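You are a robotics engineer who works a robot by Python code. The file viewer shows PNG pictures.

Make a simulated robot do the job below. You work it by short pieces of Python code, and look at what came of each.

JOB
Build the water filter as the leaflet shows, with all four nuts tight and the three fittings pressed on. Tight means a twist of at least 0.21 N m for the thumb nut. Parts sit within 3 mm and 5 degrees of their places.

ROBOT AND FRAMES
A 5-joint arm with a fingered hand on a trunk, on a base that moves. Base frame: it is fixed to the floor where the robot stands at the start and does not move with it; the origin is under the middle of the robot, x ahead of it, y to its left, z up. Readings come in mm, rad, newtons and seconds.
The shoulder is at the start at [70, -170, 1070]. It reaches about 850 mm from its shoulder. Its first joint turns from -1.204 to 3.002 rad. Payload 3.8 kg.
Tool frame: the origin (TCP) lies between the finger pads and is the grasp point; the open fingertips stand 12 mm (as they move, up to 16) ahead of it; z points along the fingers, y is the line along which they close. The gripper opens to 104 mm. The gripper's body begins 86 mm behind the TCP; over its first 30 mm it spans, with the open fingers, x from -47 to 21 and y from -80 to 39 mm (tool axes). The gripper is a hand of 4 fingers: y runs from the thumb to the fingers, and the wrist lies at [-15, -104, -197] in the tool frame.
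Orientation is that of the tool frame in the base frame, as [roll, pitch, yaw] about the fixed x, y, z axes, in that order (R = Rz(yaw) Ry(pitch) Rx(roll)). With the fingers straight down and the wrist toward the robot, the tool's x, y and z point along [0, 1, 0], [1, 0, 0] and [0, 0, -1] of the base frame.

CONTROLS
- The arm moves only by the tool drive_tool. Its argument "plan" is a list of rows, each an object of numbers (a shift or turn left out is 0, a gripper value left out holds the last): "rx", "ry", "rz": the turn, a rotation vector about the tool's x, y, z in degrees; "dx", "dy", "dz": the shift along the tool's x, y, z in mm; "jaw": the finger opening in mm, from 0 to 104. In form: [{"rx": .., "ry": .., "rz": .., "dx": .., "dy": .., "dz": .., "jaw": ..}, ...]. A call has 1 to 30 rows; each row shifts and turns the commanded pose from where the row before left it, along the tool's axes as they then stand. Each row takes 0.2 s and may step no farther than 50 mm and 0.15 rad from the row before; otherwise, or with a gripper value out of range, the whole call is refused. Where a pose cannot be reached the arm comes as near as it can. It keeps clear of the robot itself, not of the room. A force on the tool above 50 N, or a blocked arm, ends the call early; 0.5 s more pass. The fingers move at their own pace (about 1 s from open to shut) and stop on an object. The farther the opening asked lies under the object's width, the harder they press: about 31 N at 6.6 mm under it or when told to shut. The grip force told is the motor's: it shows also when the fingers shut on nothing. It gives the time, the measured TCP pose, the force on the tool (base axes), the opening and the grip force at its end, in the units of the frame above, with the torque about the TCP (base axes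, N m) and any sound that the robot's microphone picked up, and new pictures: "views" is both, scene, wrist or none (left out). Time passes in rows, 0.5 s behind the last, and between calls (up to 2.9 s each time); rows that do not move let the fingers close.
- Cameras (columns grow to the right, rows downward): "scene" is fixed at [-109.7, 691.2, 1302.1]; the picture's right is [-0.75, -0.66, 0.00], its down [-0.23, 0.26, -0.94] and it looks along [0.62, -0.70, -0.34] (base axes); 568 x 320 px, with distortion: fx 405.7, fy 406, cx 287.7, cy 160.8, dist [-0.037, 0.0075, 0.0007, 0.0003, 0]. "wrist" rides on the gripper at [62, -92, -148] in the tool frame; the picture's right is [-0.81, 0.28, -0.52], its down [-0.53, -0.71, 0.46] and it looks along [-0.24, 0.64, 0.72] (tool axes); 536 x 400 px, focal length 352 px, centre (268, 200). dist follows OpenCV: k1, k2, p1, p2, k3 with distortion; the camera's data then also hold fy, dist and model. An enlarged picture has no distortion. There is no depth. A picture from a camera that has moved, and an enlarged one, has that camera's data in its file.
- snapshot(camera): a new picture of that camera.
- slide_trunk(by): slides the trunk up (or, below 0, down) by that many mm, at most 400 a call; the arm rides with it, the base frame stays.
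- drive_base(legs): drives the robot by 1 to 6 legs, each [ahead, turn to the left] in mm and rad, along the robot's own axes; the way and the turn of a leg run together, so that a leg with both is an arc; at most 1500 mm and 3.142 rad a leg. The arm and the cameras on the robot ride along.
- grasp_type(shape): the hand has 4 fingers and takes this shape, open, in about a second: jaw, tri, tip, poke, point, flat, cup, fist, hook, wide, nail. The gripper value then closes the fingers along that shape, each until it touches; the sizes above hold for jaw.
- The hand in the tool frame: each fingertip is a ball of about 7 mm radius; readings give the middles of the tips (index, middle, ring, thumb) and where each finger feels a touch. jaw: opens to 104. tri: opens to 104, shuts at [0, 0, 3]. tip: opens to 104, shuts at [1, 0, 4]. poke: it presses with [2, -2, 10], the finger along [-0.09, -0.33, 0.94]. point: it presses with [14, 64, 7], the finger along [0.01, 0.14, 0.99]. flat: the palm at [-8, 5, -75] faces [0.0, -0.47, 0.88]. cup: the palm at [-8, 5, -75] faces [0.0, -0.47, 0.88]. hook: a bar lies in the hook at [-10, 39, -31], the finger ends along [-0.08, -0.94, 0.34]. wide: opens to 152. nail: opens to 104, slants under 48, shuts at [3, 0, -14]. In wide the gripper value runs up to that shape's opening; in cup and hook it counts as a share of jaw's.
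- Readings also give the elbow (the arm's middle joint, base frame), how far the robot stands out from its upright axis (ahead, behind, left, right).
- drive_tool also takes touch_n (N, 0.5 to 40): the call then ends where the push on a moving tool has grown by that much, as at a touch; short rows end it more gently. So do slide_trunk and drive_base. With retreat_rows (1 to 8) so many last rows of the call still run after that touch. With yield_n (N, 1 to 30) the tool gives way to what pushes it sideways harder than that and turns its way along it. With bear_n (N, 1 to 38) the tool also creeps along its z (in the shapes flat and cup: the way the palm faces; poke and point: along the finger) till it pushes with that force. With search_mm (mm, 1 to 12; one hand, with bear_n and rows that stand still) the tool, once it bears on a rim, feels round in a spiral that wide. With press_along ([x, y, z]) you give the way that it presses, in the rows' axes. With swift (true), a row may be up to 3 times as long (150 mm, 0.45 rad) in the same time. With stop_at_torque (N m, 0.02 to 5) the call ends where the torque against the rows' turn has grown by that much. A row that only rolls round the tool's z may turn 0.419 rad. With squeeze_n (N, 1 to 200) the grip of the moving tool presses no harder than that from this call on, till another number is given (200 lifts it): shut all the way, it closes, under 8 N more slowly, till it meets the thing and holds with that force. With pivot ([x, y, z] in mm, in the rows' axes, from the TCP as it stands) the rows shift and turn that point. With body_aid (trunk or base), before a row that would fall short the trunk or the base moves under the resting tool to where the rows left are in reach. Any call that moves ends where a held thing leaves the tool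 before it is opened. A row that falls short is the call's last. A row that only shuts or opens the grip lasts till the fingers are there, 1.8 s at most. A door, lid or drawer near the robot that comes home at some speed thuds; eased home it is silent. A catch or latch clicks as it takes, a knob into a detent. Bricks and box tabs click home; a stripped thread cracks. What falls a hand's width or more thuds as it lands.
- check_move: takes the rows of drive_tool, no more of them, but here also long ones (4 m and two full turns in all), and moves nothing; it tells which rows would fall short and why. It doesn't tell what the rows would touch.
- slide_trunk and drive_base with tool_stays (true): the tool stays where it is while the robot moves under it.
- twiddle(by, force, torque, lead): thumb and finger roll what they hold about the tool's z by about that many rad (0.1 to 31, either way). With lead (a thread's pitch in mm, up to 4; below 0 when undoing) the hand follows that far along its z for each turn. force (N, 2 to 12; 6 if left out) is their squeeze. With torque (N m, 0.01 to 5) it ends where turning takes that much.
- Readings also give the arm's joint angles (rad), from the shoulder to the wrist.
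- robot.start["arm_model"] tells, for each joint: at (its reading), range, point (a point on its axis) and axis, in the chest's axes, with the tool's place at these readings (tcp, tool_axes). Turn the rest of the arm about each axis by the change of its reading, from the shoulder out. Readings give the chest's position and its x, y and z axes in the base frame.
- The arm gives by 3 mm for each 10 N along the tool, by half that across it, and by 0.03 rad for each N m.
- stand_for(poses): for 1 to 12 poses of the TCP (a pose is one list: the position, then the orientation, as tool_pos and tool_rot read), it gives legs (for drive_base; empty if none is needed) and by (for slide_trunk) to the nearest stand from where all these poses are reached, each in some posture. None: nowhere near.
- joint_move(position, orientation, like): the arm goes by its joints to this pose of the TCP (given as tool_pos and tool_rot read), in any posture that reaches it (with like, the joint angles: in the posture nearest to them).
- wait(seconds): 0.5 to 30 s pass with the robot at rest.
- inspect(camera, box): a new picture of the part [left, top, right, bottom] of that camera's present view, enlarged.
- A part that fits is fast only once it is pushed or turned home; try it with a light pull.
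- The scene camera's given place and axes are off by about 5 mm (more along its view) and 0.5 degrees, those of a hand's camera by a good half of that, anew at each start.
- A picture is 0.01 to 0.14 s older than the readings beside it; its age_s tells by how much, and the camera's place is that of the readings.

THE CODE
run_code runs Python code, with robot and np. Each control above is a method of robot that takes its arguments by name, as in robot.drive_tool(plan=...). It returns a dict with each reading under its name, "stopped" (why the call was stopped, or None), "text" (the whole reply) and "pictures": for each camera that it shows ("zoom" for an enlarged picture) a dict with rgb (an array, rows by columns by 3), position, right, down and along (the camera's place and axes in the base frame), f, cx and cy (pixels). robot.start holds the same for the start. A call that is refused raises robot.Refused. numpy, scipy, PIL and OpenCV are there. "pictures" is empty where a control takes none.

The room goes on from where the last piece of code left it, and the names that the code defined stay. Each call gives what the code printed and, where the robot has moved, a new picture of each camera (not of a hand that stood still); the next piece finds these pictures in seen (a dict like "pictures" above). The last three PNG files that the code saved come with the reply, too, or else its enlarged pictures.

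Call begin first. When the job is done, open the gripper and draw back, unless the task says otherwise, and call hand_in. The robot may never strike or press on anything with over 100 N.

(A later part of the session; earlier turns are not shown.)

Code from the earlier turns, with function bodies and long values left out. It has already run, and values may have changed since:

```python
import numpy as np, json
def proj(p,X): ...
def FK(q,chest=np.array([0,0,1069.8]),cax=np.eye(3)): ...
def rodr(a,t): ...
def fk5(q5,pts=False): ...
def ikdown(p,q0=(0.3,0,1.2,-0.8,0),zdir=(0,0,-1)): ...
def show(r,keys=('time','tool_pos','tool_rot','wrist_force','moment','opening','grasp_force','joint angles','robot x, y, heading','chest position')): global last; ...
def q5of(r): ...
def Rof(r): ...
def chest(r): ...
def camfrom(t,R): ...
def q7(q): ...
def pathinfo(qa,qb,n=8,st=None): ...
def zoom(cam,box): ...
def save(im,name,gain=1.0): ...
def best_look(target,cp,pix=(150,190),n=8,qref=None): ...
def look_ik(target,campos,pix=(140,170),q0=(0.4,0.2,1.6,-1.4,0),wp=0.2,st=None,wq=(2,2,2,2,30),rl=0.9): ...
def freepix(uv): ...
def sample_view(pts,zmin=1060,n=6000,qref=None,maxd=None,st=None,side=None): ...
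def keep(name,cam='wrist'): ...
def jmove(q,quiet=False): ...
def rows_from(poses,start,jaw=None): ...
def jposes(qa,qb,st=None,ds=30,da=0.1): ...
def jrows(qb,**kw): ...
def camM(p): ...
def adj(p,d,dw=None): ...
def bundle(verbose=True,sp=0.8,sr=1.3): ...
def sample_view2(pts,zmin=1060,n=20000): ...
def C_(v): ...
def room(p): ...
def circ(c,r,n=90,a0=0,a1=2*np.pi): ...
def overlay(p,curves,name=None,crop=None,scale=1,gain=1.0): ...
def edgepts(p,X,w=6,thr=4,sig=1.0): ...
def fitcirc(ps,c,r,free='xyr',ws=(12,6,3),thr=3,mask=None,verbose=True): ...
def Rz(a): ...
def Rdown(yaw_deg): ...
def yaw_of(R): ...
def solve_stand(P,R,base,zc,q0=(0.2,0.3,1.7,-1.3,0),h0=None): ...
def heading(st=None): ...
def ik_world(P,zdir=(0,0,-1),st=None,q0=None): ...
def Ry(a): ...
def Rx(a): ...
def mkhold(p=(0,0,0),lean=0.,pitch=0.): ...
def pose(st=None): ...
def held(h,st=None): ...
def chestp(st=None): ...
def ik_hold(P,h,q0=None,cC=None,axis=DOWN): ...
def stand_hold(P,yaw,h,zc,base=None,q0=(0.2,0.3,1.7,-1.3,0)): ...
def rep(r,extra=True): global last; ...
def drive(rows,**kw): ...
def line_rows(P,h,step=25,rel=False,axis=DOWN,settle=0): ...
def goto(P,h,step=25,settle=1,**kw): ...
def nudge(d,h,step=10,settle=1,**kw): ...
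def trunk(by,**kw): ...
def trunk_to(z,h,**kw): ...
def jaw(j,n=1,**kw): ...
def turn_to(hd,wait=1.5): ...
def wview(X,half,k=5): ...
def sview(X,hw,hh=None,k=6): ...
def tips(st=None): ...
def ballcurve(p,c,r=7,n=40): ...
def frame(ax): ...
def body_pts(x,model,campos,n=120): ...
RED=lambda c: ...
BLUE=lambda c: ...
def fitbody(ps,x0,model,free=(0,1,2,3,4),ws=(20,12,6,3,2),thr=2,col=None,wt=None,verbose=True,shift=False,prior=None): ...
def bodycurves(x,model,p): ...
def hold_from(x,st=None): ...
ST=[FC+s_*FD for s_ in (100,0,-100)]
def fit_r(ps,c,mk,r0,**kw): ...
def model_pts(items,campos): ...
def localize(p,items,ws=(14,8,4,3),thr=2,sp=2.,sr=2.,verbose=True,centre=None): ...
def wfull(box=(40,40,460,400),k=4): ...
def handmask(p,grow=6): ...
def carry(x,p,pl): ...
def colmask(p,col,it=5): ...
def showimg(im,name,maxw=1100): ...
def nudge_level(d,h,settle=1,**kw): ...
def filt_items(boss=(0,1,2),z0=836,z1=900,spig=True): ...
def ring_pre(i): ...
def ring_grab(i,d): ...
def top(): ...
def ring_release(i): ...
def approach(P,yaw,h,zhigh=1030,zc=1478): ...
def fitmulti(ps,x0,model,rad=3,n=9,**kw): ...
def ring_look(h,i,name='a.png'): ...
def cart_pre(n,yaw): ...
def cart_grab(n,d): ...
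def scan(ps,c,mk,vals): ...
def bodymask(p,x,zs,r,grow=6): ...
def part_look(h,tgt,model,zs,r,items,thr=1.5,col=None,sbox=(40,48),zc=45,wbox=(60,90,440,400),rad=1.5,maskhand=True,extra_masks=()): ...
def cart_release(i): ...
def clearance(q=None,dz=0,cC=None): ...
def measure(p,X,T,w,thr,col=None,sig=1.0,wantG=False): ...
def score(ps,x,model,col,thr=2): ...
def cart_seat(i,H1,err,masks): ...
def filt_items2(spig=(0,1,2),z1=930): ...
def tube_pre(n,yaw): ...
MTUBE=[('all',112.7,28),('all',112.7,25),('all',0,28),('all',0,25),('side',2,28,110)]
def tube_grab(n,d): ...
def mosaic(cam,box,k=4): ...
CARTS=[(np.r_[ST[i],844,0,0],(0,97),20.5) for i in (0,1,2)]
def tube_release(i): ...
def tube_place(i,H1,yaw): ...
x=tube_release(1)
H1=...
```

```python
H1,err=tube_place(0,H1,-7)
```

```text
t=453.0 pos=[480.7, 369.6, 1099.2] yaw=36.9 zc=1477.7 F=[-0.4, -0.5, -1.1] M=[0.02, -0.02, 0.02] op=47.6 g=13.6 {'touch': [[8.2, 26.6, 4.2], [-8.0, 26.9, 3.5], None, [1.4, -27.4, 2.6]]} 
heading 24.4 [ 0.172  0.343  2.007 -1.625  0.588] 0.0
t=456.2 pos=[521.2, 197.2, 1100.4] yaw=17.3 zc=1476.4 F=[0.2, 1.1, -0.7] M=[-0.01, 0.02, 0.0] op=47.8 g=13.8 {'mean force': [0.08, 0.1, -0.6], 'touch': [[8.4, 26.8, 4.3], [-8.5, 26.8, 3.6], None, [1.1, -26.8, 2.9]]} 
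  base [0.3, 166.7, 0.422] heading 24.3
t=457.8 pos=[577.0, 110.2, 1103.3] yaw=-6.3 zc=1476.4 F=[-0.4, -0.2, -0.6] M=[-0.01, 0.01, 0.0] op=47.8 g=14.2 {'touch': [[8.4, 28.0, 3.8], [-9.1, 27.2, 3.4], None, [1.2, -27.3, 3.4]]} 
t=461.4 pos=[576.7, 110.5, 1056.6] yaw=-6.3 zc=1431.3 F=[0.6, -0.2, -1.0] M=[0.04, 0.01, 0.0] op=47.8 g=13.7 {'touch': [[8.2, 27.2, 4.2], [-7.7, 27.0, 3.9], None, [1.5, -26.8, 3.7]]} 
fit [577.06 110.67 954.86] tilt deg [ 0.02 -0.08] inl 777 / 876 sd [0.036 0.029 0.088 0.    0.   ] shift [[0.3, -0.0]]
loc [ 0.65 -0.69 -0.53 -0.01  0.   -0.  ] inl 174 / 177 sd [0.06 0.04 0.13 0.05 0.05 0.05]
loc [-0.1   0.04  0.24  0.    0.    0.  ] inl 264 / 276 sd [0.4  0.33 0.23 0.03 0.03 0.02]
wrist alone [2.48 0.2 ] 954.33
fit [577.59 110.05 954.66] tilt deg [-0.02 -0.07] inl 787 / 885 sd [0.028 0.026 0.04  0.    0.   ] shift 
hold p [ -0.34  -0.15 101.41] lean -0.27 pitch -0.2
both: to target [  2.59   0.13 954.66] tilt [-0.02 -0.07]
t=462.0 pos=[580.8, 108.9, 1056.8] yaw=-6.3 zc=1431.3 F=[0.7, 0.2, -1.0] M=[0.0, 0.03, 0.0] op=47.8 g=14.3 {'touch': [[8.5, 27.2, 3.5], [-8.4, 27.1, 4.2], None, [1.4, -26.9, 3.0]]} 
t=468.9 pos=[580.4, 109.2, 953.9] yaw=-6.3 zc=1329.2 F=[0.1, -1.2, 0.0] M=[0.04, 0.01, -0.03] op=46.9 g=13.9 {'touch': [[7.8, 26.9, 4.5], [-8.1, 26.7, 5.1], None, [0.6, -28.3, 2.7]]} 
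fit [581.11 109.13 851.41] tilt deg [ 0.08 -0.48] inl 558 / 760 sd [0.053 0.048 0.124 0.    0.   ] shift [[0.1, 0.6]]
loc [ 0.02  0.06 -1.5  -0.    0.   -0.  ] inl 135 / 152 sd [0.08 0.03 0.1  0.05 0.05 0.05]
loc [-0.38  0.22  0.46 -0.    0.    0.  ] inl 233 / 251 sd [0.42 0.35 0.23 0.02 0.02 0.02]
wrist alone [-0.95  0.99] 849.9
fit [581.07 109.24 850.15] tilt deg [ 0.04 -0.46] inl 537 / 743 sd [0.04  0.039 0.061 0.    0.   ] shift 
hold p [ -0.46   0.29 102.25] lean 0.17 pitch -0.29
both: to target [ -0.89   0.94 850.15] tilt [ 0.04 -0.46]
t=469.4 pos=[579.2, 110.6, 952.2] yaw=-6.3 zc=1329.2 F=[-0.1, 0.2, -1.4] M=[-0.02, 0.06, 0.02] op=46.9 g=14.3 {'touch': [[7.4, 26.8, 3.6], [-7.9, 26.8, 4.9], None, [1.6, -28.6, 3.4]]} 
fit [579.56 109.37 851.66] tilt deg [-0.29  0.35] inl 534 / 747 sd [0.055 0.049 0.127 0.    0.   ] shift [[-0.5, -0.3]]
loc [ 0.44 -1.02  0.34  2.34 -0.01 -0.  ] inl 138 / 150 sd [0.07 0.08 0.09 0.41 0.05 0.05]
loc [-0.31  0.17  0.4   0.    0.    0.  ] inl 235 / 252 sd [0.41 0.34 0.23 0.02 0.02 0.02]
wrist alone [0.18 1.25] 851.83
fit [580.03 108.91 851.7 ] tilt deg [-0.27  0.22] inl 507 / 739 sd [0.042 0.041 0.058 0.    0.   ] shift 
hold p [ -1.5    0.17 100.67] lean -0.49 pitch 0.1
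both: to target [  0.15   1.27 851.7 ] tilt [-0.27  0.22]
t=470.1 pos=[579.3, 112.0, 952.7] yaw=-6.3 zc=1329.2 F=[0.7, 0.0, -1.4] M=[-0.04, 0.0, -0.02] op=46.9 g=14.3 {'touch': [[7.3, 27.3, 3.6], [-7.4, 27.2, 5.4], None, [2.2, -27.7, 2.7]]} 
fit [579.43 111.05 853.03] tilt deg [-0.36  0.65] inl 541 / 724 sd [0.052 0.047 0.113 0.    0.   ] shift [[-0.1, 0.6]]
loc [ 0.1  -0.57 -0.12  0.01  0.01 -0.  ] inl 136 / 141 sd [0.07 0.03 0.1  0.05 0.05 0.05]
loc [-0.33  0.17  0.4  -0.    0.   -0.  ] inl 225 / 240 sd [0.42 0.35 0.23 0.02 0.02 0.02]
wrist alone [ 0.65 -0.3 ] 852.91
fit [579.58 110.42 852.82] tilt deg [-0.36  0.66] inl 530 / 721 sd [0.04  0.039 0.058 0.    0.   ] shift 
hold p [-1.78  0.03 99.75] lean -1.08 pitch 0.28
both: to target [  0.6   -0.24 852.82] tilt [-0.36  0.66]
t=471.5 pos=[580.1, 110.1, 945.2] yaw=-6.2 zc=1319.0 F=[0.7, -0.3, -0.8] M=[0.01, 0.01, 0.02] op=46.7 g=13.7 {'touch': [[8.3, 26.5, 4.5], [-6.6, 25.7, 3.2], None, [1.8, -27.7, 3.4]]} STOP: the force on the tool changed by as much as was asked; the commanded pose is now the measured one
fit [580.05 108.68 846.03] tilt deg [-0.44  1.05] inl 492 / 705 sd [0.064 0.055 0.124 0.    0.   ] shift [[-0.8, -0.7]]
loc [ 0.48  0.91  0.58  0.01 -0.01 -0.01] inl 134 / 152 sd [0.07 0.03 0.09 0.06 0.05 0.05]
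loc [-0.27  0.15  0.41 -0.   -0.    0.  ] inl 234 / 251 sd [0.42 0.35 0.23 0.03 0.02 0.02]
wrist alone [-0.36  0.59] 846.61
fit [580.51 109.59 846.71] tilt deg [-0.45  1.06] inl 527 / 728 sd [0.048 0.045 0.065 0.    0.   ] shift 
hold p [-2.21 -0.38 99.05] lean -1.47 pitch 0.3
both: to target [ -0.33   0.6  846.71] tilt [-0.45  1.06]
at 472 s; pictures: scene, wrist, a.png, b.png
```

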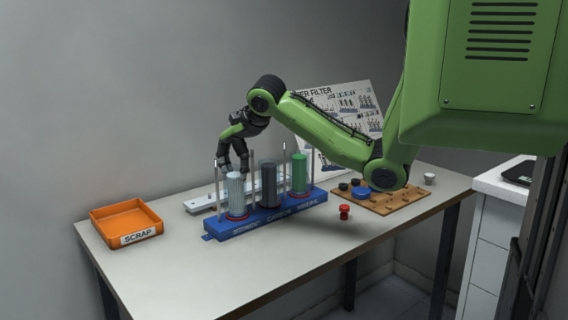

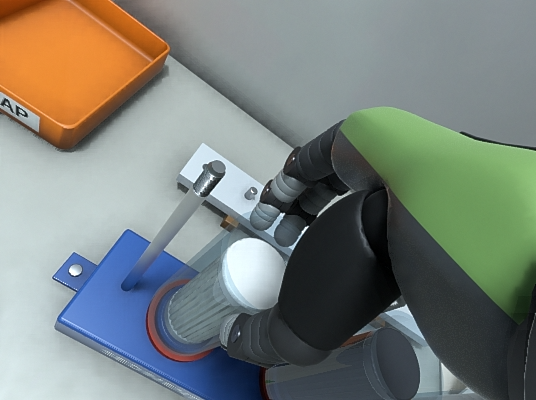

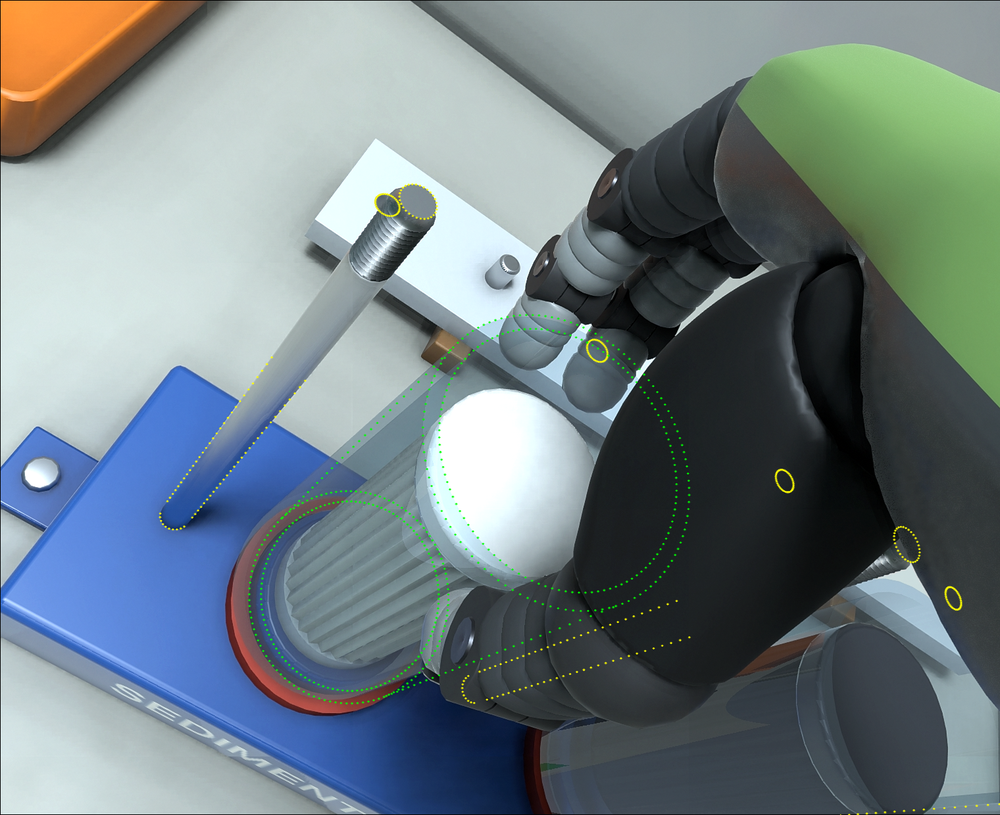

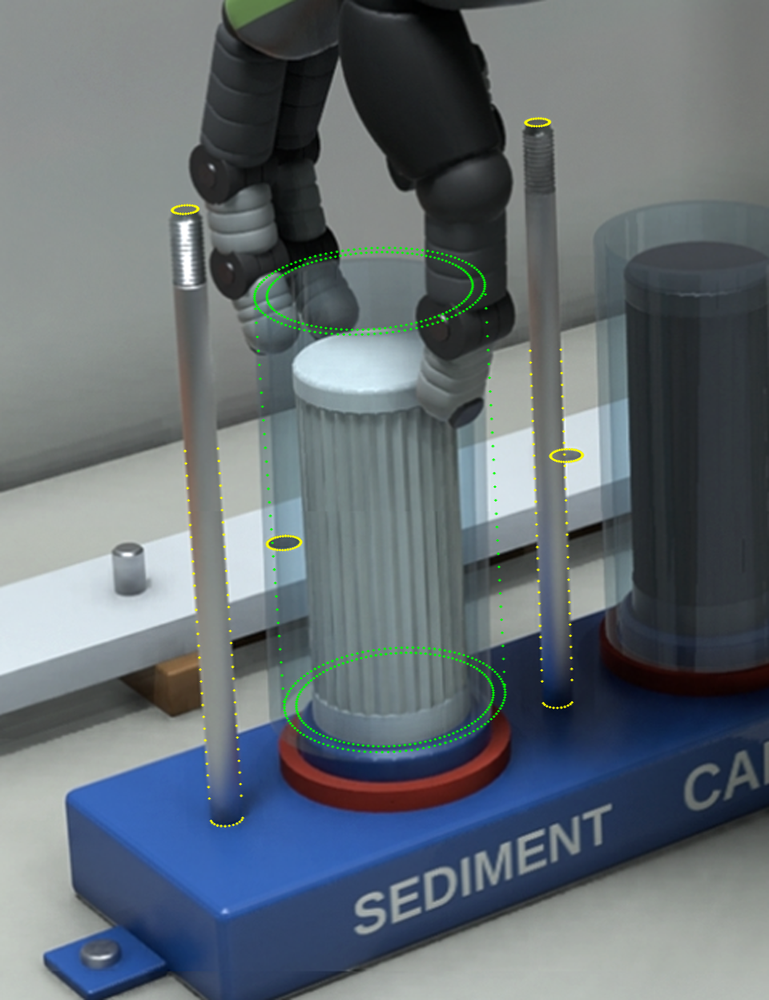

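```python
H1=dict(p=np.array([-0.34,-0.15,101.4]),v=np.array([np.sin(np.radians(-0.27)),np.sin(np.radians(-0.2)),1.])); H1['v']/=np.linalg.norm(H1['v'])
trunk(7)
def tube_look(h,i):
    p=wfull((60,90,440,400)); s=sview(held(h)+[0,0,55],40,52)
    t,R=pose(); a=-R@h['v']; x0=np.r_[held(h),a[:2]/a[2]]
    pm=dict(p); pm['mask']=handmask(p)|bodymask(p,x0,(0,113),30); sm=dict(s); sm['mask']=bodymask(s,x0,(0,113),30,3)
    for xx,zz,rr in CARTS:
        pm['mask']|=bodymask(p,xx,zz,rr); sm['mask']|=bodymask(s,xx,zz,rr,3)
    items=filt_items2(())
    pl=localize(pm,items,sr=0.1); sl=localize(sm,items,ws=(6,4,3),sr=0.05)
    pl['mask']=handmask(p)|bodymask(pl,*CARTS[i],grow=4); sl['mask']=bodymask(sl,*CARTS[i],grow=2)
    x2=carry(x0,p,pl); print('by the old hold',(ST[i]-x2[:2]).round(2),x2[2].round(2))
    M=MTUBE[:4]+[('side',2,28,110),('side',2,28,110)]
    x3=fitbody([pl,sl],x2,M,ws=(6,4,3,2),thr=1.0,prior=[1,1,1,.005,.005])
    hh=hold_from(carry(x3,pl,p))
    err=np.r_[ST[i]-x3[:2],x3[2]]; print('both: to target',err.round(2),'tilt',np.degrees(x3[3:]).round(2))
    showimg(overlay(pl,[pl['X']]+bodycurves(x3,M,pl),gain=1.1),'a.png',1400)
    showimg(overlay(sl,[sl['X']]+bodycurves(x3,M,sl),scale=2,gain=1.1),'b.png',1200)
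    return hh,err
H2,err=tube_look(H1,0)
```

```text
t=472.2 pos=[579.8, 111.1, 952.8] yaw=-6.2 zc=1324.9 F=[-0.9, 0.2, -1.4] M=[0.03, -0.02, 0.0] op=46.7 g=14.7 {'touch': [[8.0, 26.4, 4.0], [-6.4, 26.5, 4.3], None, [1.9, -27.4, 3.4]]} 
loc [-0.95  0.24  0.33  0.   -0.02 -0.01] inl 109 / 146 sd [0.1  0.04 0.13 0.05 0.06 0.05]
loc [-0.27  0.12  0.38 -0.    0.   -0.  ] inl 223 / 238 sd [0.41 0.34 0.22 0.02 0.02 0.02]
by the old hold [ 0.98 -1.39] 851.73
fit [579.17 111.46 851.39] tilt deg [ 0.18 -0.2 ] inl 364 / 520 sd [0.059 0.05  0.077 0.001 0.001] shift 
hold p [ -0.45  -0.17 101.74] lean -0.16 pitch -0.47
both: to target [  1.01  -1.28 851.39] tilt [ 0.18 -0.2 ]
at 472 s; pictures: scene, wrist, a.png, b.png
```

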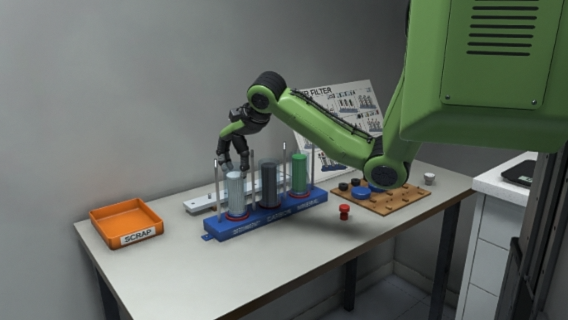

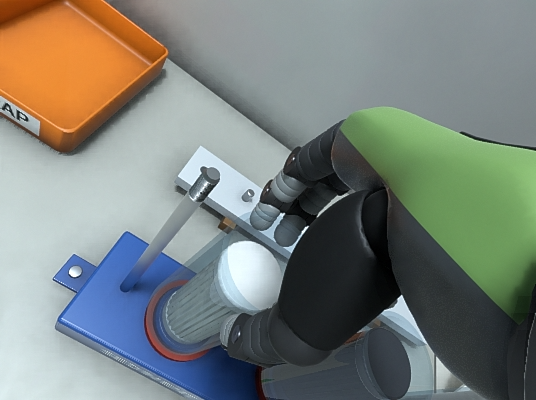

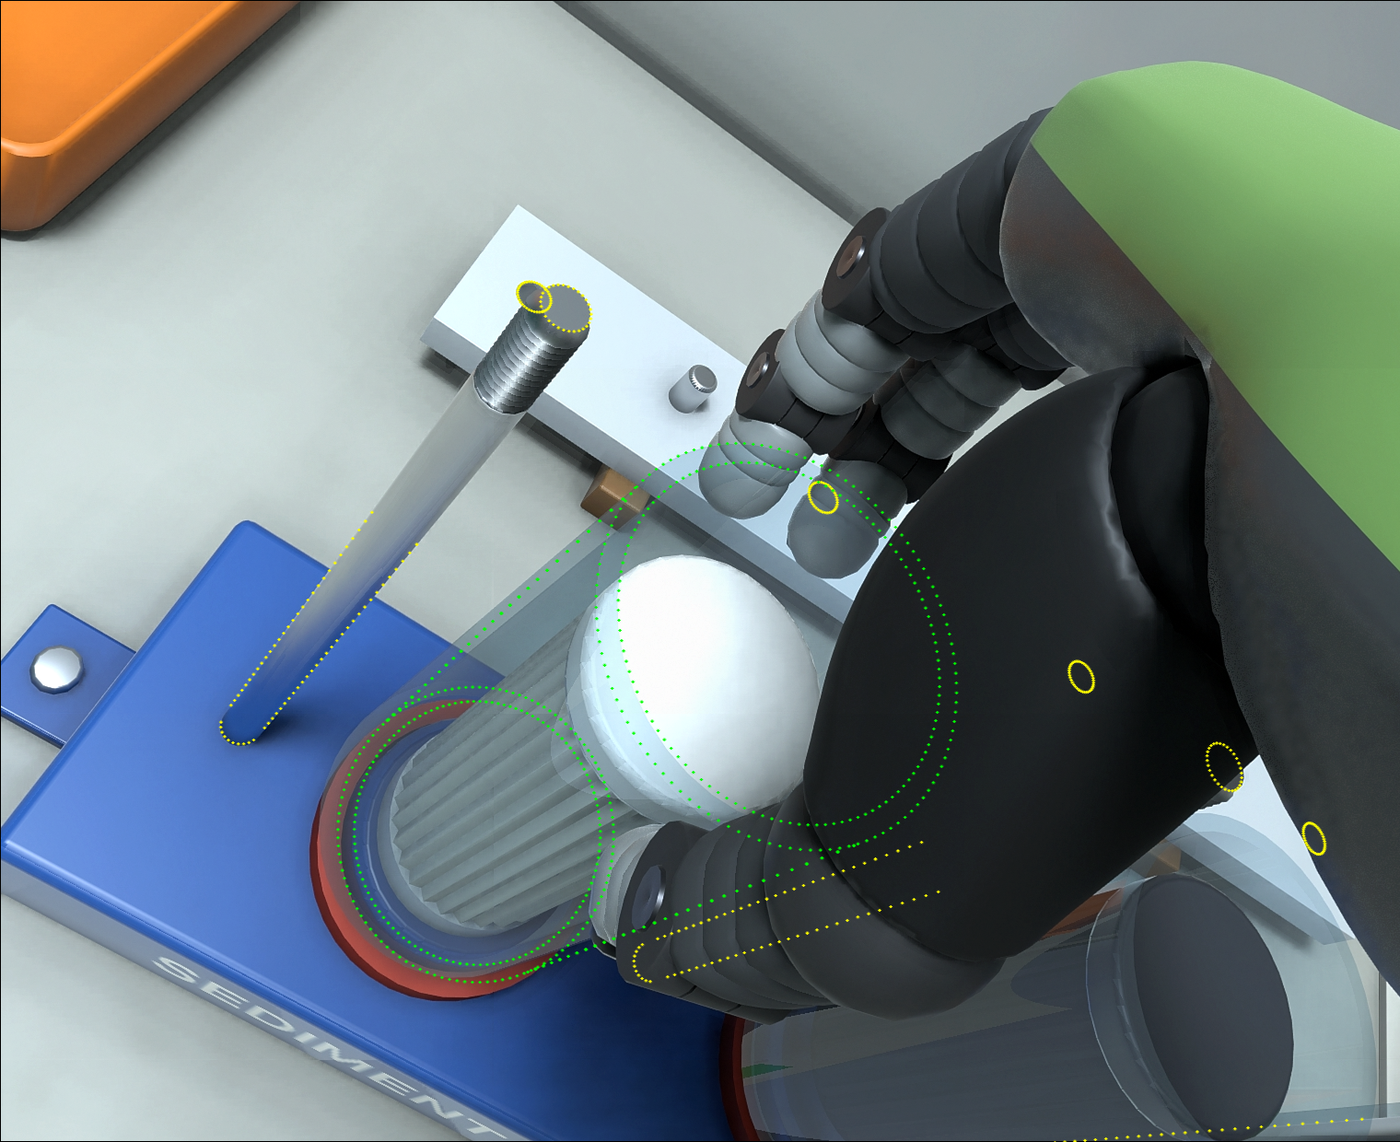

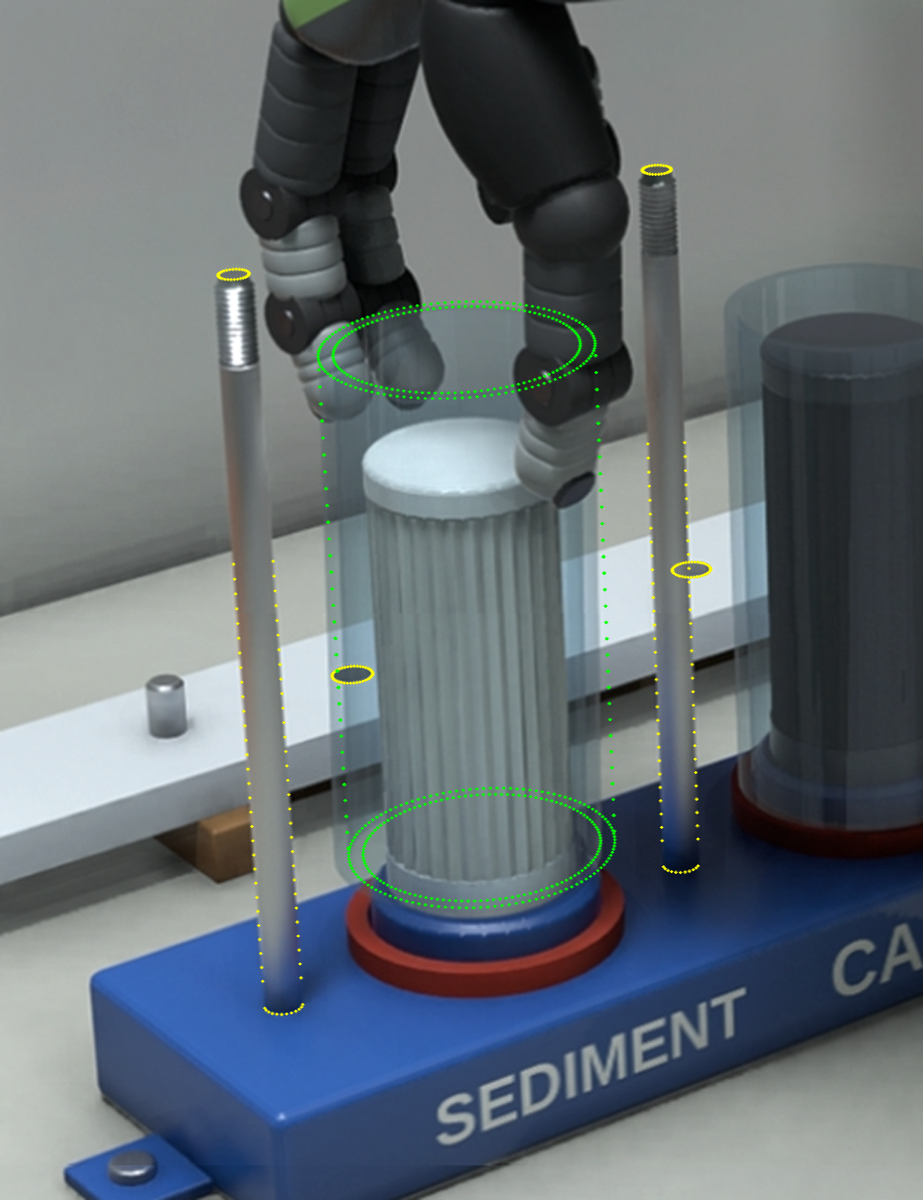

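```python
def score2(ps,x,model,col,thr):
    return sum(score([p],x,model,col,thr) for p in ps)
def fit_tilts(ps,x0,model,piv,tl=(0,1.2,2.4),thr=1.0,col=None,**kw):
    best=[]; a0=np.array([x0[3],x0[4],1.]); g=x0[:3]+piv*a0
    for m in tl:
        for an in ([0] if m==0 else np.linspace(0,2*np.pi,6,endpoint=False)):
            a=a0+np.radians(m)*np.array([np.cos(an),np.sin(an),0])
            x=fitbody(ps,np.r_[g-piv*a,a[:2]],model,ws=(8,4,2.5),thr=thr,col=col,verbose=False,prior=[3,3,1.5,.03,.03]); best.append((score2(ps,x,model,col,thr),x))
    best.sort(key=lambda b:-b[0]); print('scores',[round(b[0]) for b in best])
    return fitbody(ps,best[0][1],model,ws=(3,2),thr=thr,col=col)
def tube_look(h,i):
    p=wfull((60,90,440,400)); s=sview(held(h)+[0,0,55],40,52)
    t,R=pose(); a=-R@h['v']; x0=np.r_[held(h),a[:2]/a[2]]
    pm=dict(p); pm['mask']=handmask(p)|bodymask(p,x0,(0,113),32); sm=dict(s); sm['mask']=bodymask(s,x0,(0,113),32,3)
    for xx,zz,rr in CARTS:
        pm['mask']|=bodymask(p,xx,zz,rr); sm['mask']|=bodymask(s,xx,zz,rr,3)
    items=filt_items2(())
    pl=localize(pm,items,sr=0.1); sl=localize(sm,items,ws=(6,4,3),sr=0.05)
    pl['mask']=handmask(p)|bodymask(pl,*CARTS[i],grow=4); sl['mask']=bodymask(sl,*CARTS[i],grow=2)
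    x2=carry(x0,p,pl); print('by the old hold',(ST[i]-x2[:2]).round(2),x2[2].round(2))
    M=MTUBE[:4]+[('side',2,28,110),('side',2,28,110),('side',2,25,110)]
    x3=fit_tilts([pl,sl],x2,M,98)
    hh=hold_from(carry(x3,pl,p))
    err=np.r_[ST[i]-x3[:2],x3[2]]; print('both: to target',err.round(2),'tilt',np.degrees(x3[3:]).round(2))
    showimg(overlay(pl,[pl['X']]+bodycurves(x3,M,pl),gain=1.1),'a.png',1200)
    showimg(overlay(sl,[sl['X']]+bodycurves(x3,M,sl),scale=2,gain=1.1),'b.png',1200)
    return hh,err
H2,err=tube_look(H1,0)
```

```text
loc [-0.56  0.16 -0.12  0.01 -0.01 -0.01] inl 111 / 147 sd [0.09 0.03 0.11 0.05 0.06 0.05]
loc [-0.29  0.14  0.4  -0.    0.   -0.  ] inl 227 / 241 sd [0.41 0.35 0.22 0.02 0.02 0.02]
by the old hold [ 0.59 -1.32] 851.28
scores [1621, 1618, 1492, 1211, 1112, 996, 972, 971, 914, 908, 906, 849, 829]
fit [578.1  115.76 851.51] tilt deg [ 0.44 -2.21] inl 603 / 716 sd [0.05  0.04  0.066 0.001 0.   ] shift 
hold p [  3.74  -2.09 101.18] lean 1.8 pitch -0.94
both: to target [  2.08  -5.58 851.51] tilt [ 0.44 -2.21]
at 472 s; pictures: a.png, b.png
```

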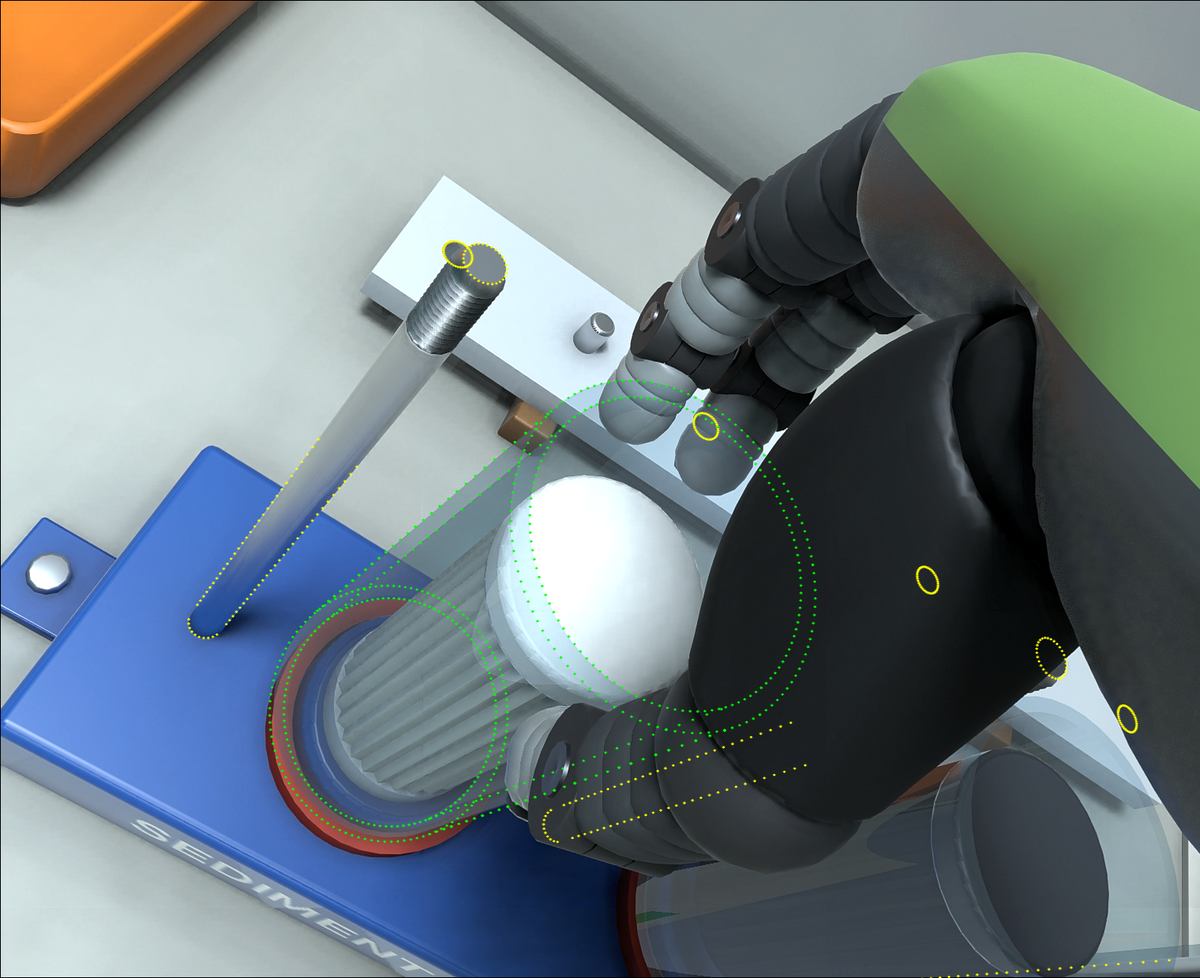

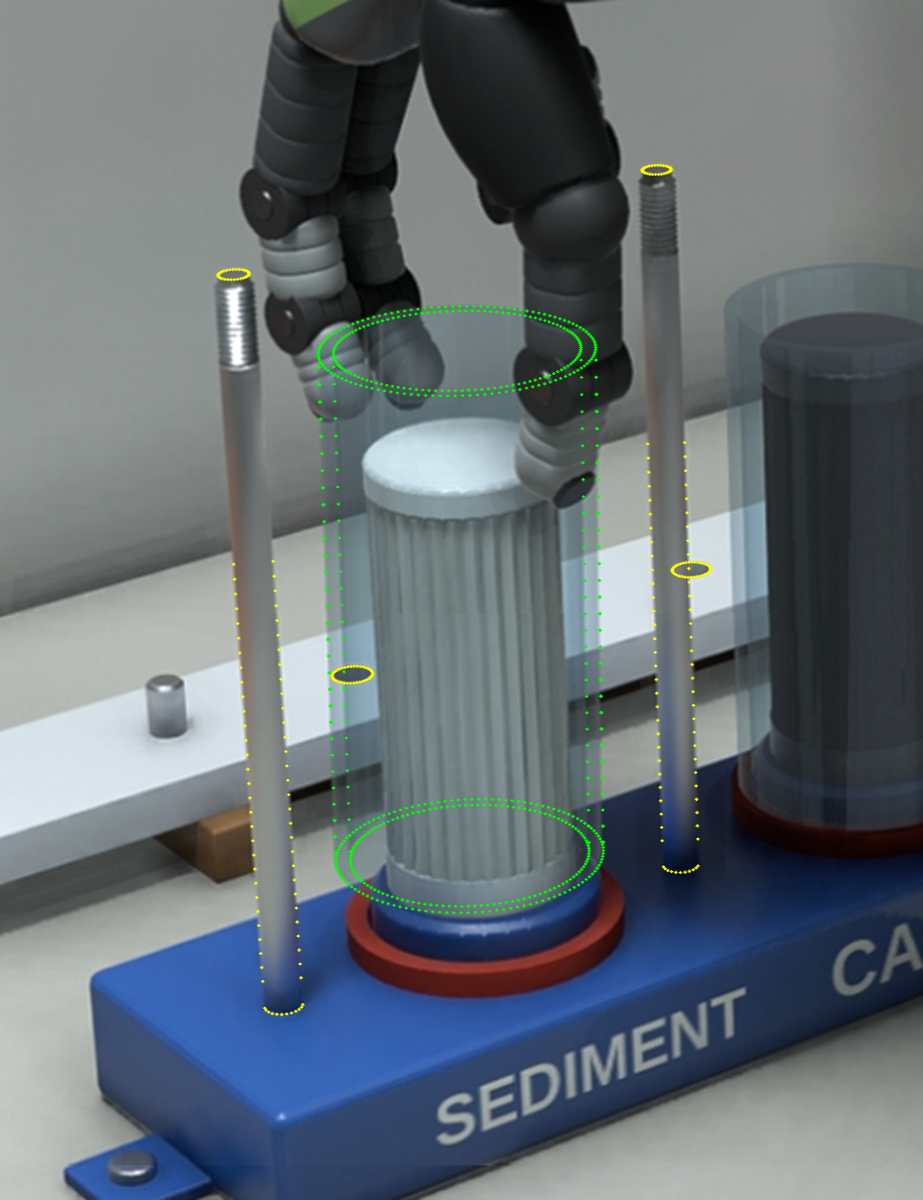

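```python
nudge_level([err[0]*.9,err[1]*.9,0],H2,touch_n=4)
H2,err=tube_look(H2,0)
```

```text
t=473.0 pos=[581.3, 111.4, 953.0] yaw=-2.8 zc=1324.8 F=[0.9, 0.0, -0.8] M=[-0.03, -0.02, 0.02] op=46.7 g=14.1 {'touch': [[8.0, 27.3, 3.9], [-6.6, 25.8, 3.9], None, [2.5, -28.0, 2.8]]} 
loc [-0.56 -1.08  0.02  0.58  0.02 -0.01] inl 164 / 188 sd [0.06 0.04 0.07 0.21 0.07 0.05]
loc [-0.28  0.15  0.39  0.    0.   -0.  ] inl 221 / 240 sd [0.42 0.35 0.23 0.02 0.02 0.03]
by the old hold [-0.59 -1.18] 851.7
scores [1886, 1880, 1865, 1412, 1402, 1251, 1185, 972, 951, 937, 926, 907, 882]
fit [581.91 110.95 851.39] tilt deg [-0.63 -0.09] inl 671 / 744 sd [0.036 0.028 0.06  0.001 0.   ] shift 
hold p [  3.38  -0.95 101.53] lean 1.69 pitch -0.56
both: to target [ -1.72  -0.76 851.39] tilt [-0.63 -0.09]
at 473 s; pictures: scene, wrist, a.png, b.png
```

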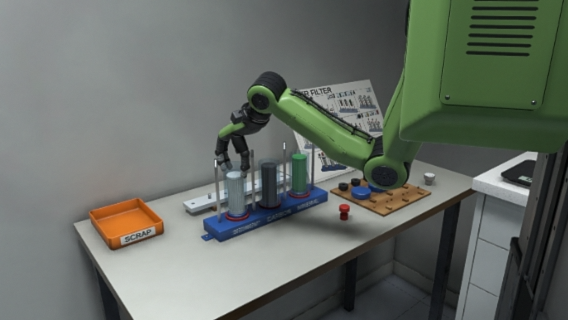

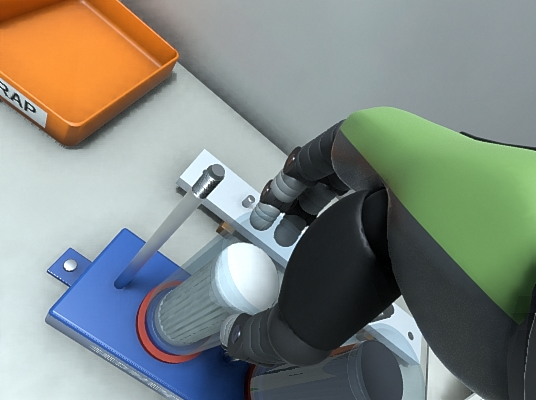

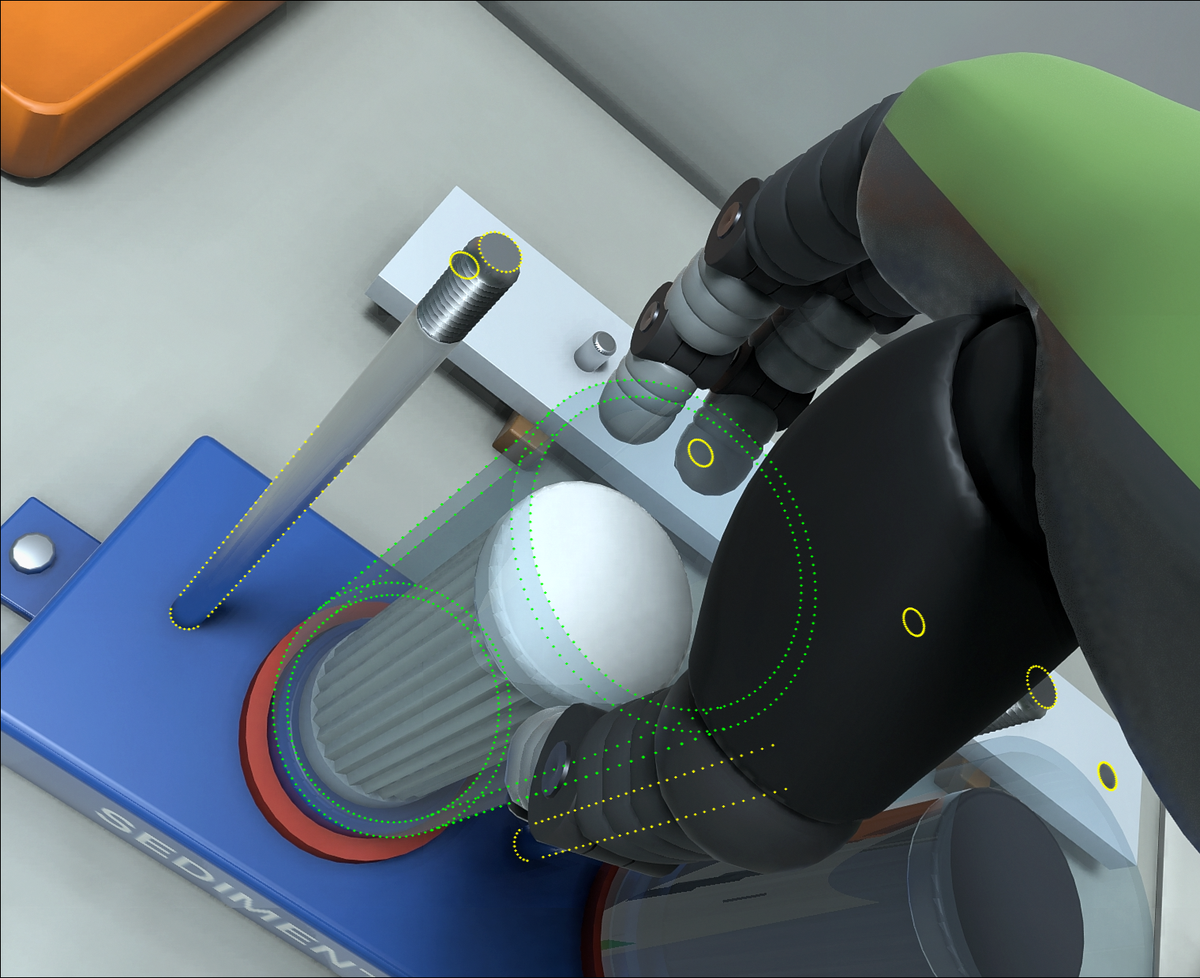

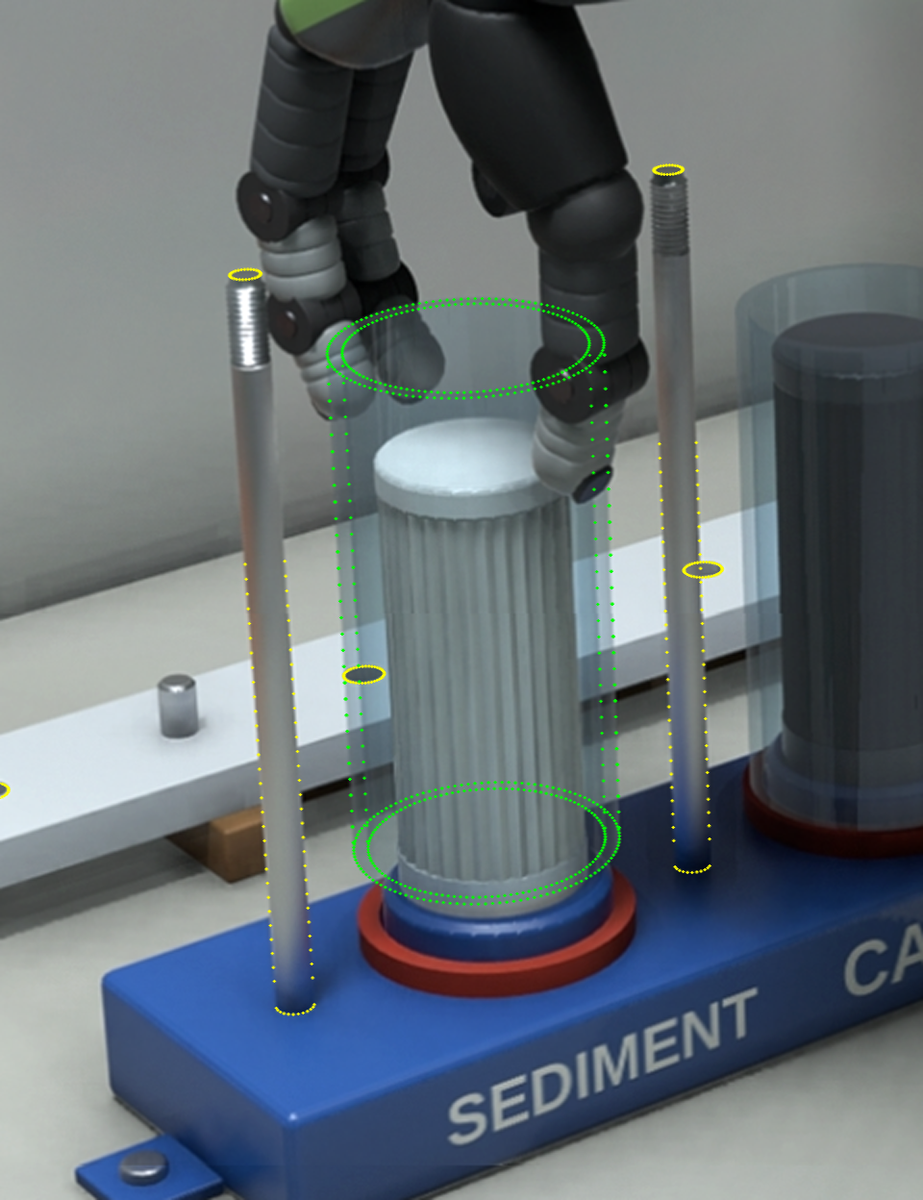

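```python
for k in range(4):
    if np.hypot(*err[:2])<0.7: break
    nudge([err[0]*.8,err[1]*.8,0],H2)
    H2,err=tube_look(H2,0)
if np.hypot(*err[:2])<0.9:
    trunk(832-err[2],touch_n=4)
    H2,err=tube_look(H2,0)
```

```text
t=473.6 pos=[579.6, 110.0, 954.5] yaw=-2.8 zc=1324.8 F=[0.0, 0.1, -0.4] M=[0.0, 0.0, 0.04] op=46.7 g=13.9 {'touch': [[7.7, 27.2, 3.6], [-7.0, 25.8, 3.9], None, [1.4, -27.9, 3.2]]} 
loc [-0.41 -0.43 -1.06 -0.97  0.01 -0.  ] inl 156 / 180 sd [0.09 0.04 0.1  0.23 0.05 0.05]
loc [-0.37  0.2   0.45 -0.    0.   -0.  ] inl 223 / 244 sd [0.42 0.35 0.23 0.02 0.02 0.02]
by the old hold [-0.38  0.38] 851.93
scores [1943, 1766, 1534, 1530, 1446, 1307, 1104, 976, 975, 968, 952, 892, 851]
fit [580.73 109.78 851.48] tilt deg [-0.6  -0.08] inl 676 / 748 sd [0.031 0.028 0.064 0.001 0.   ] shift 
hold p [  3.38  -0.79 101.98] lean 1.76 pitch -0.7
both: to target [ -0.54   0.41 851.48] tilt [-0.6  -0.08]
t=475.5 pos=[579.8, 109.6, 938.1] yaw=-2.7 zc=1308.7 F=[0.2, -0.4, 1.3] M=[0.03, 0.06, -0.01] op=47.5 g=14.5 {'touch': [[8.0, 27.4, 4.6], [-7.5, 25.8, 4.0], None, [0.9, -28.0, 3.4]]} STOP: the force on the tool changed by as much as was asked; the commanded pose is now the measured one
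loc [ 0.52  0.41 -0.84  0.03  0.   -0.02] inl 125 / 172 sd [0.1  0.03 0.11 0.1  0.05 0.06]
loc [ 0.02 -0.07  0.24  0.    0.   -0.  ] inl 226 / 239 sd [0.39 0.33 0.21 0.02 0.03 0.03]
by the old hold [-1.05 -0.01] 835.22
scores [2085, 1810, 1727, 1529, 1511, 1506, 1322, 1268, 1174, 1097, 1082, 1066, 998]
fit [580.67 110.12 836.1 ] tilt deg [-0.32  0.11] inl 673 / 739 sd [0.032 0.028 0.062 0.001 0.   ] shift 
hold p [  3.25  -1.33 101.1 ] lean 1.68 pitch -0.63
both: to target [ -0.49   0.06 836.1 ] tilt [-0.32  0.11]
at 476 s; pictures: scene, wrist, a.png, b.png
```

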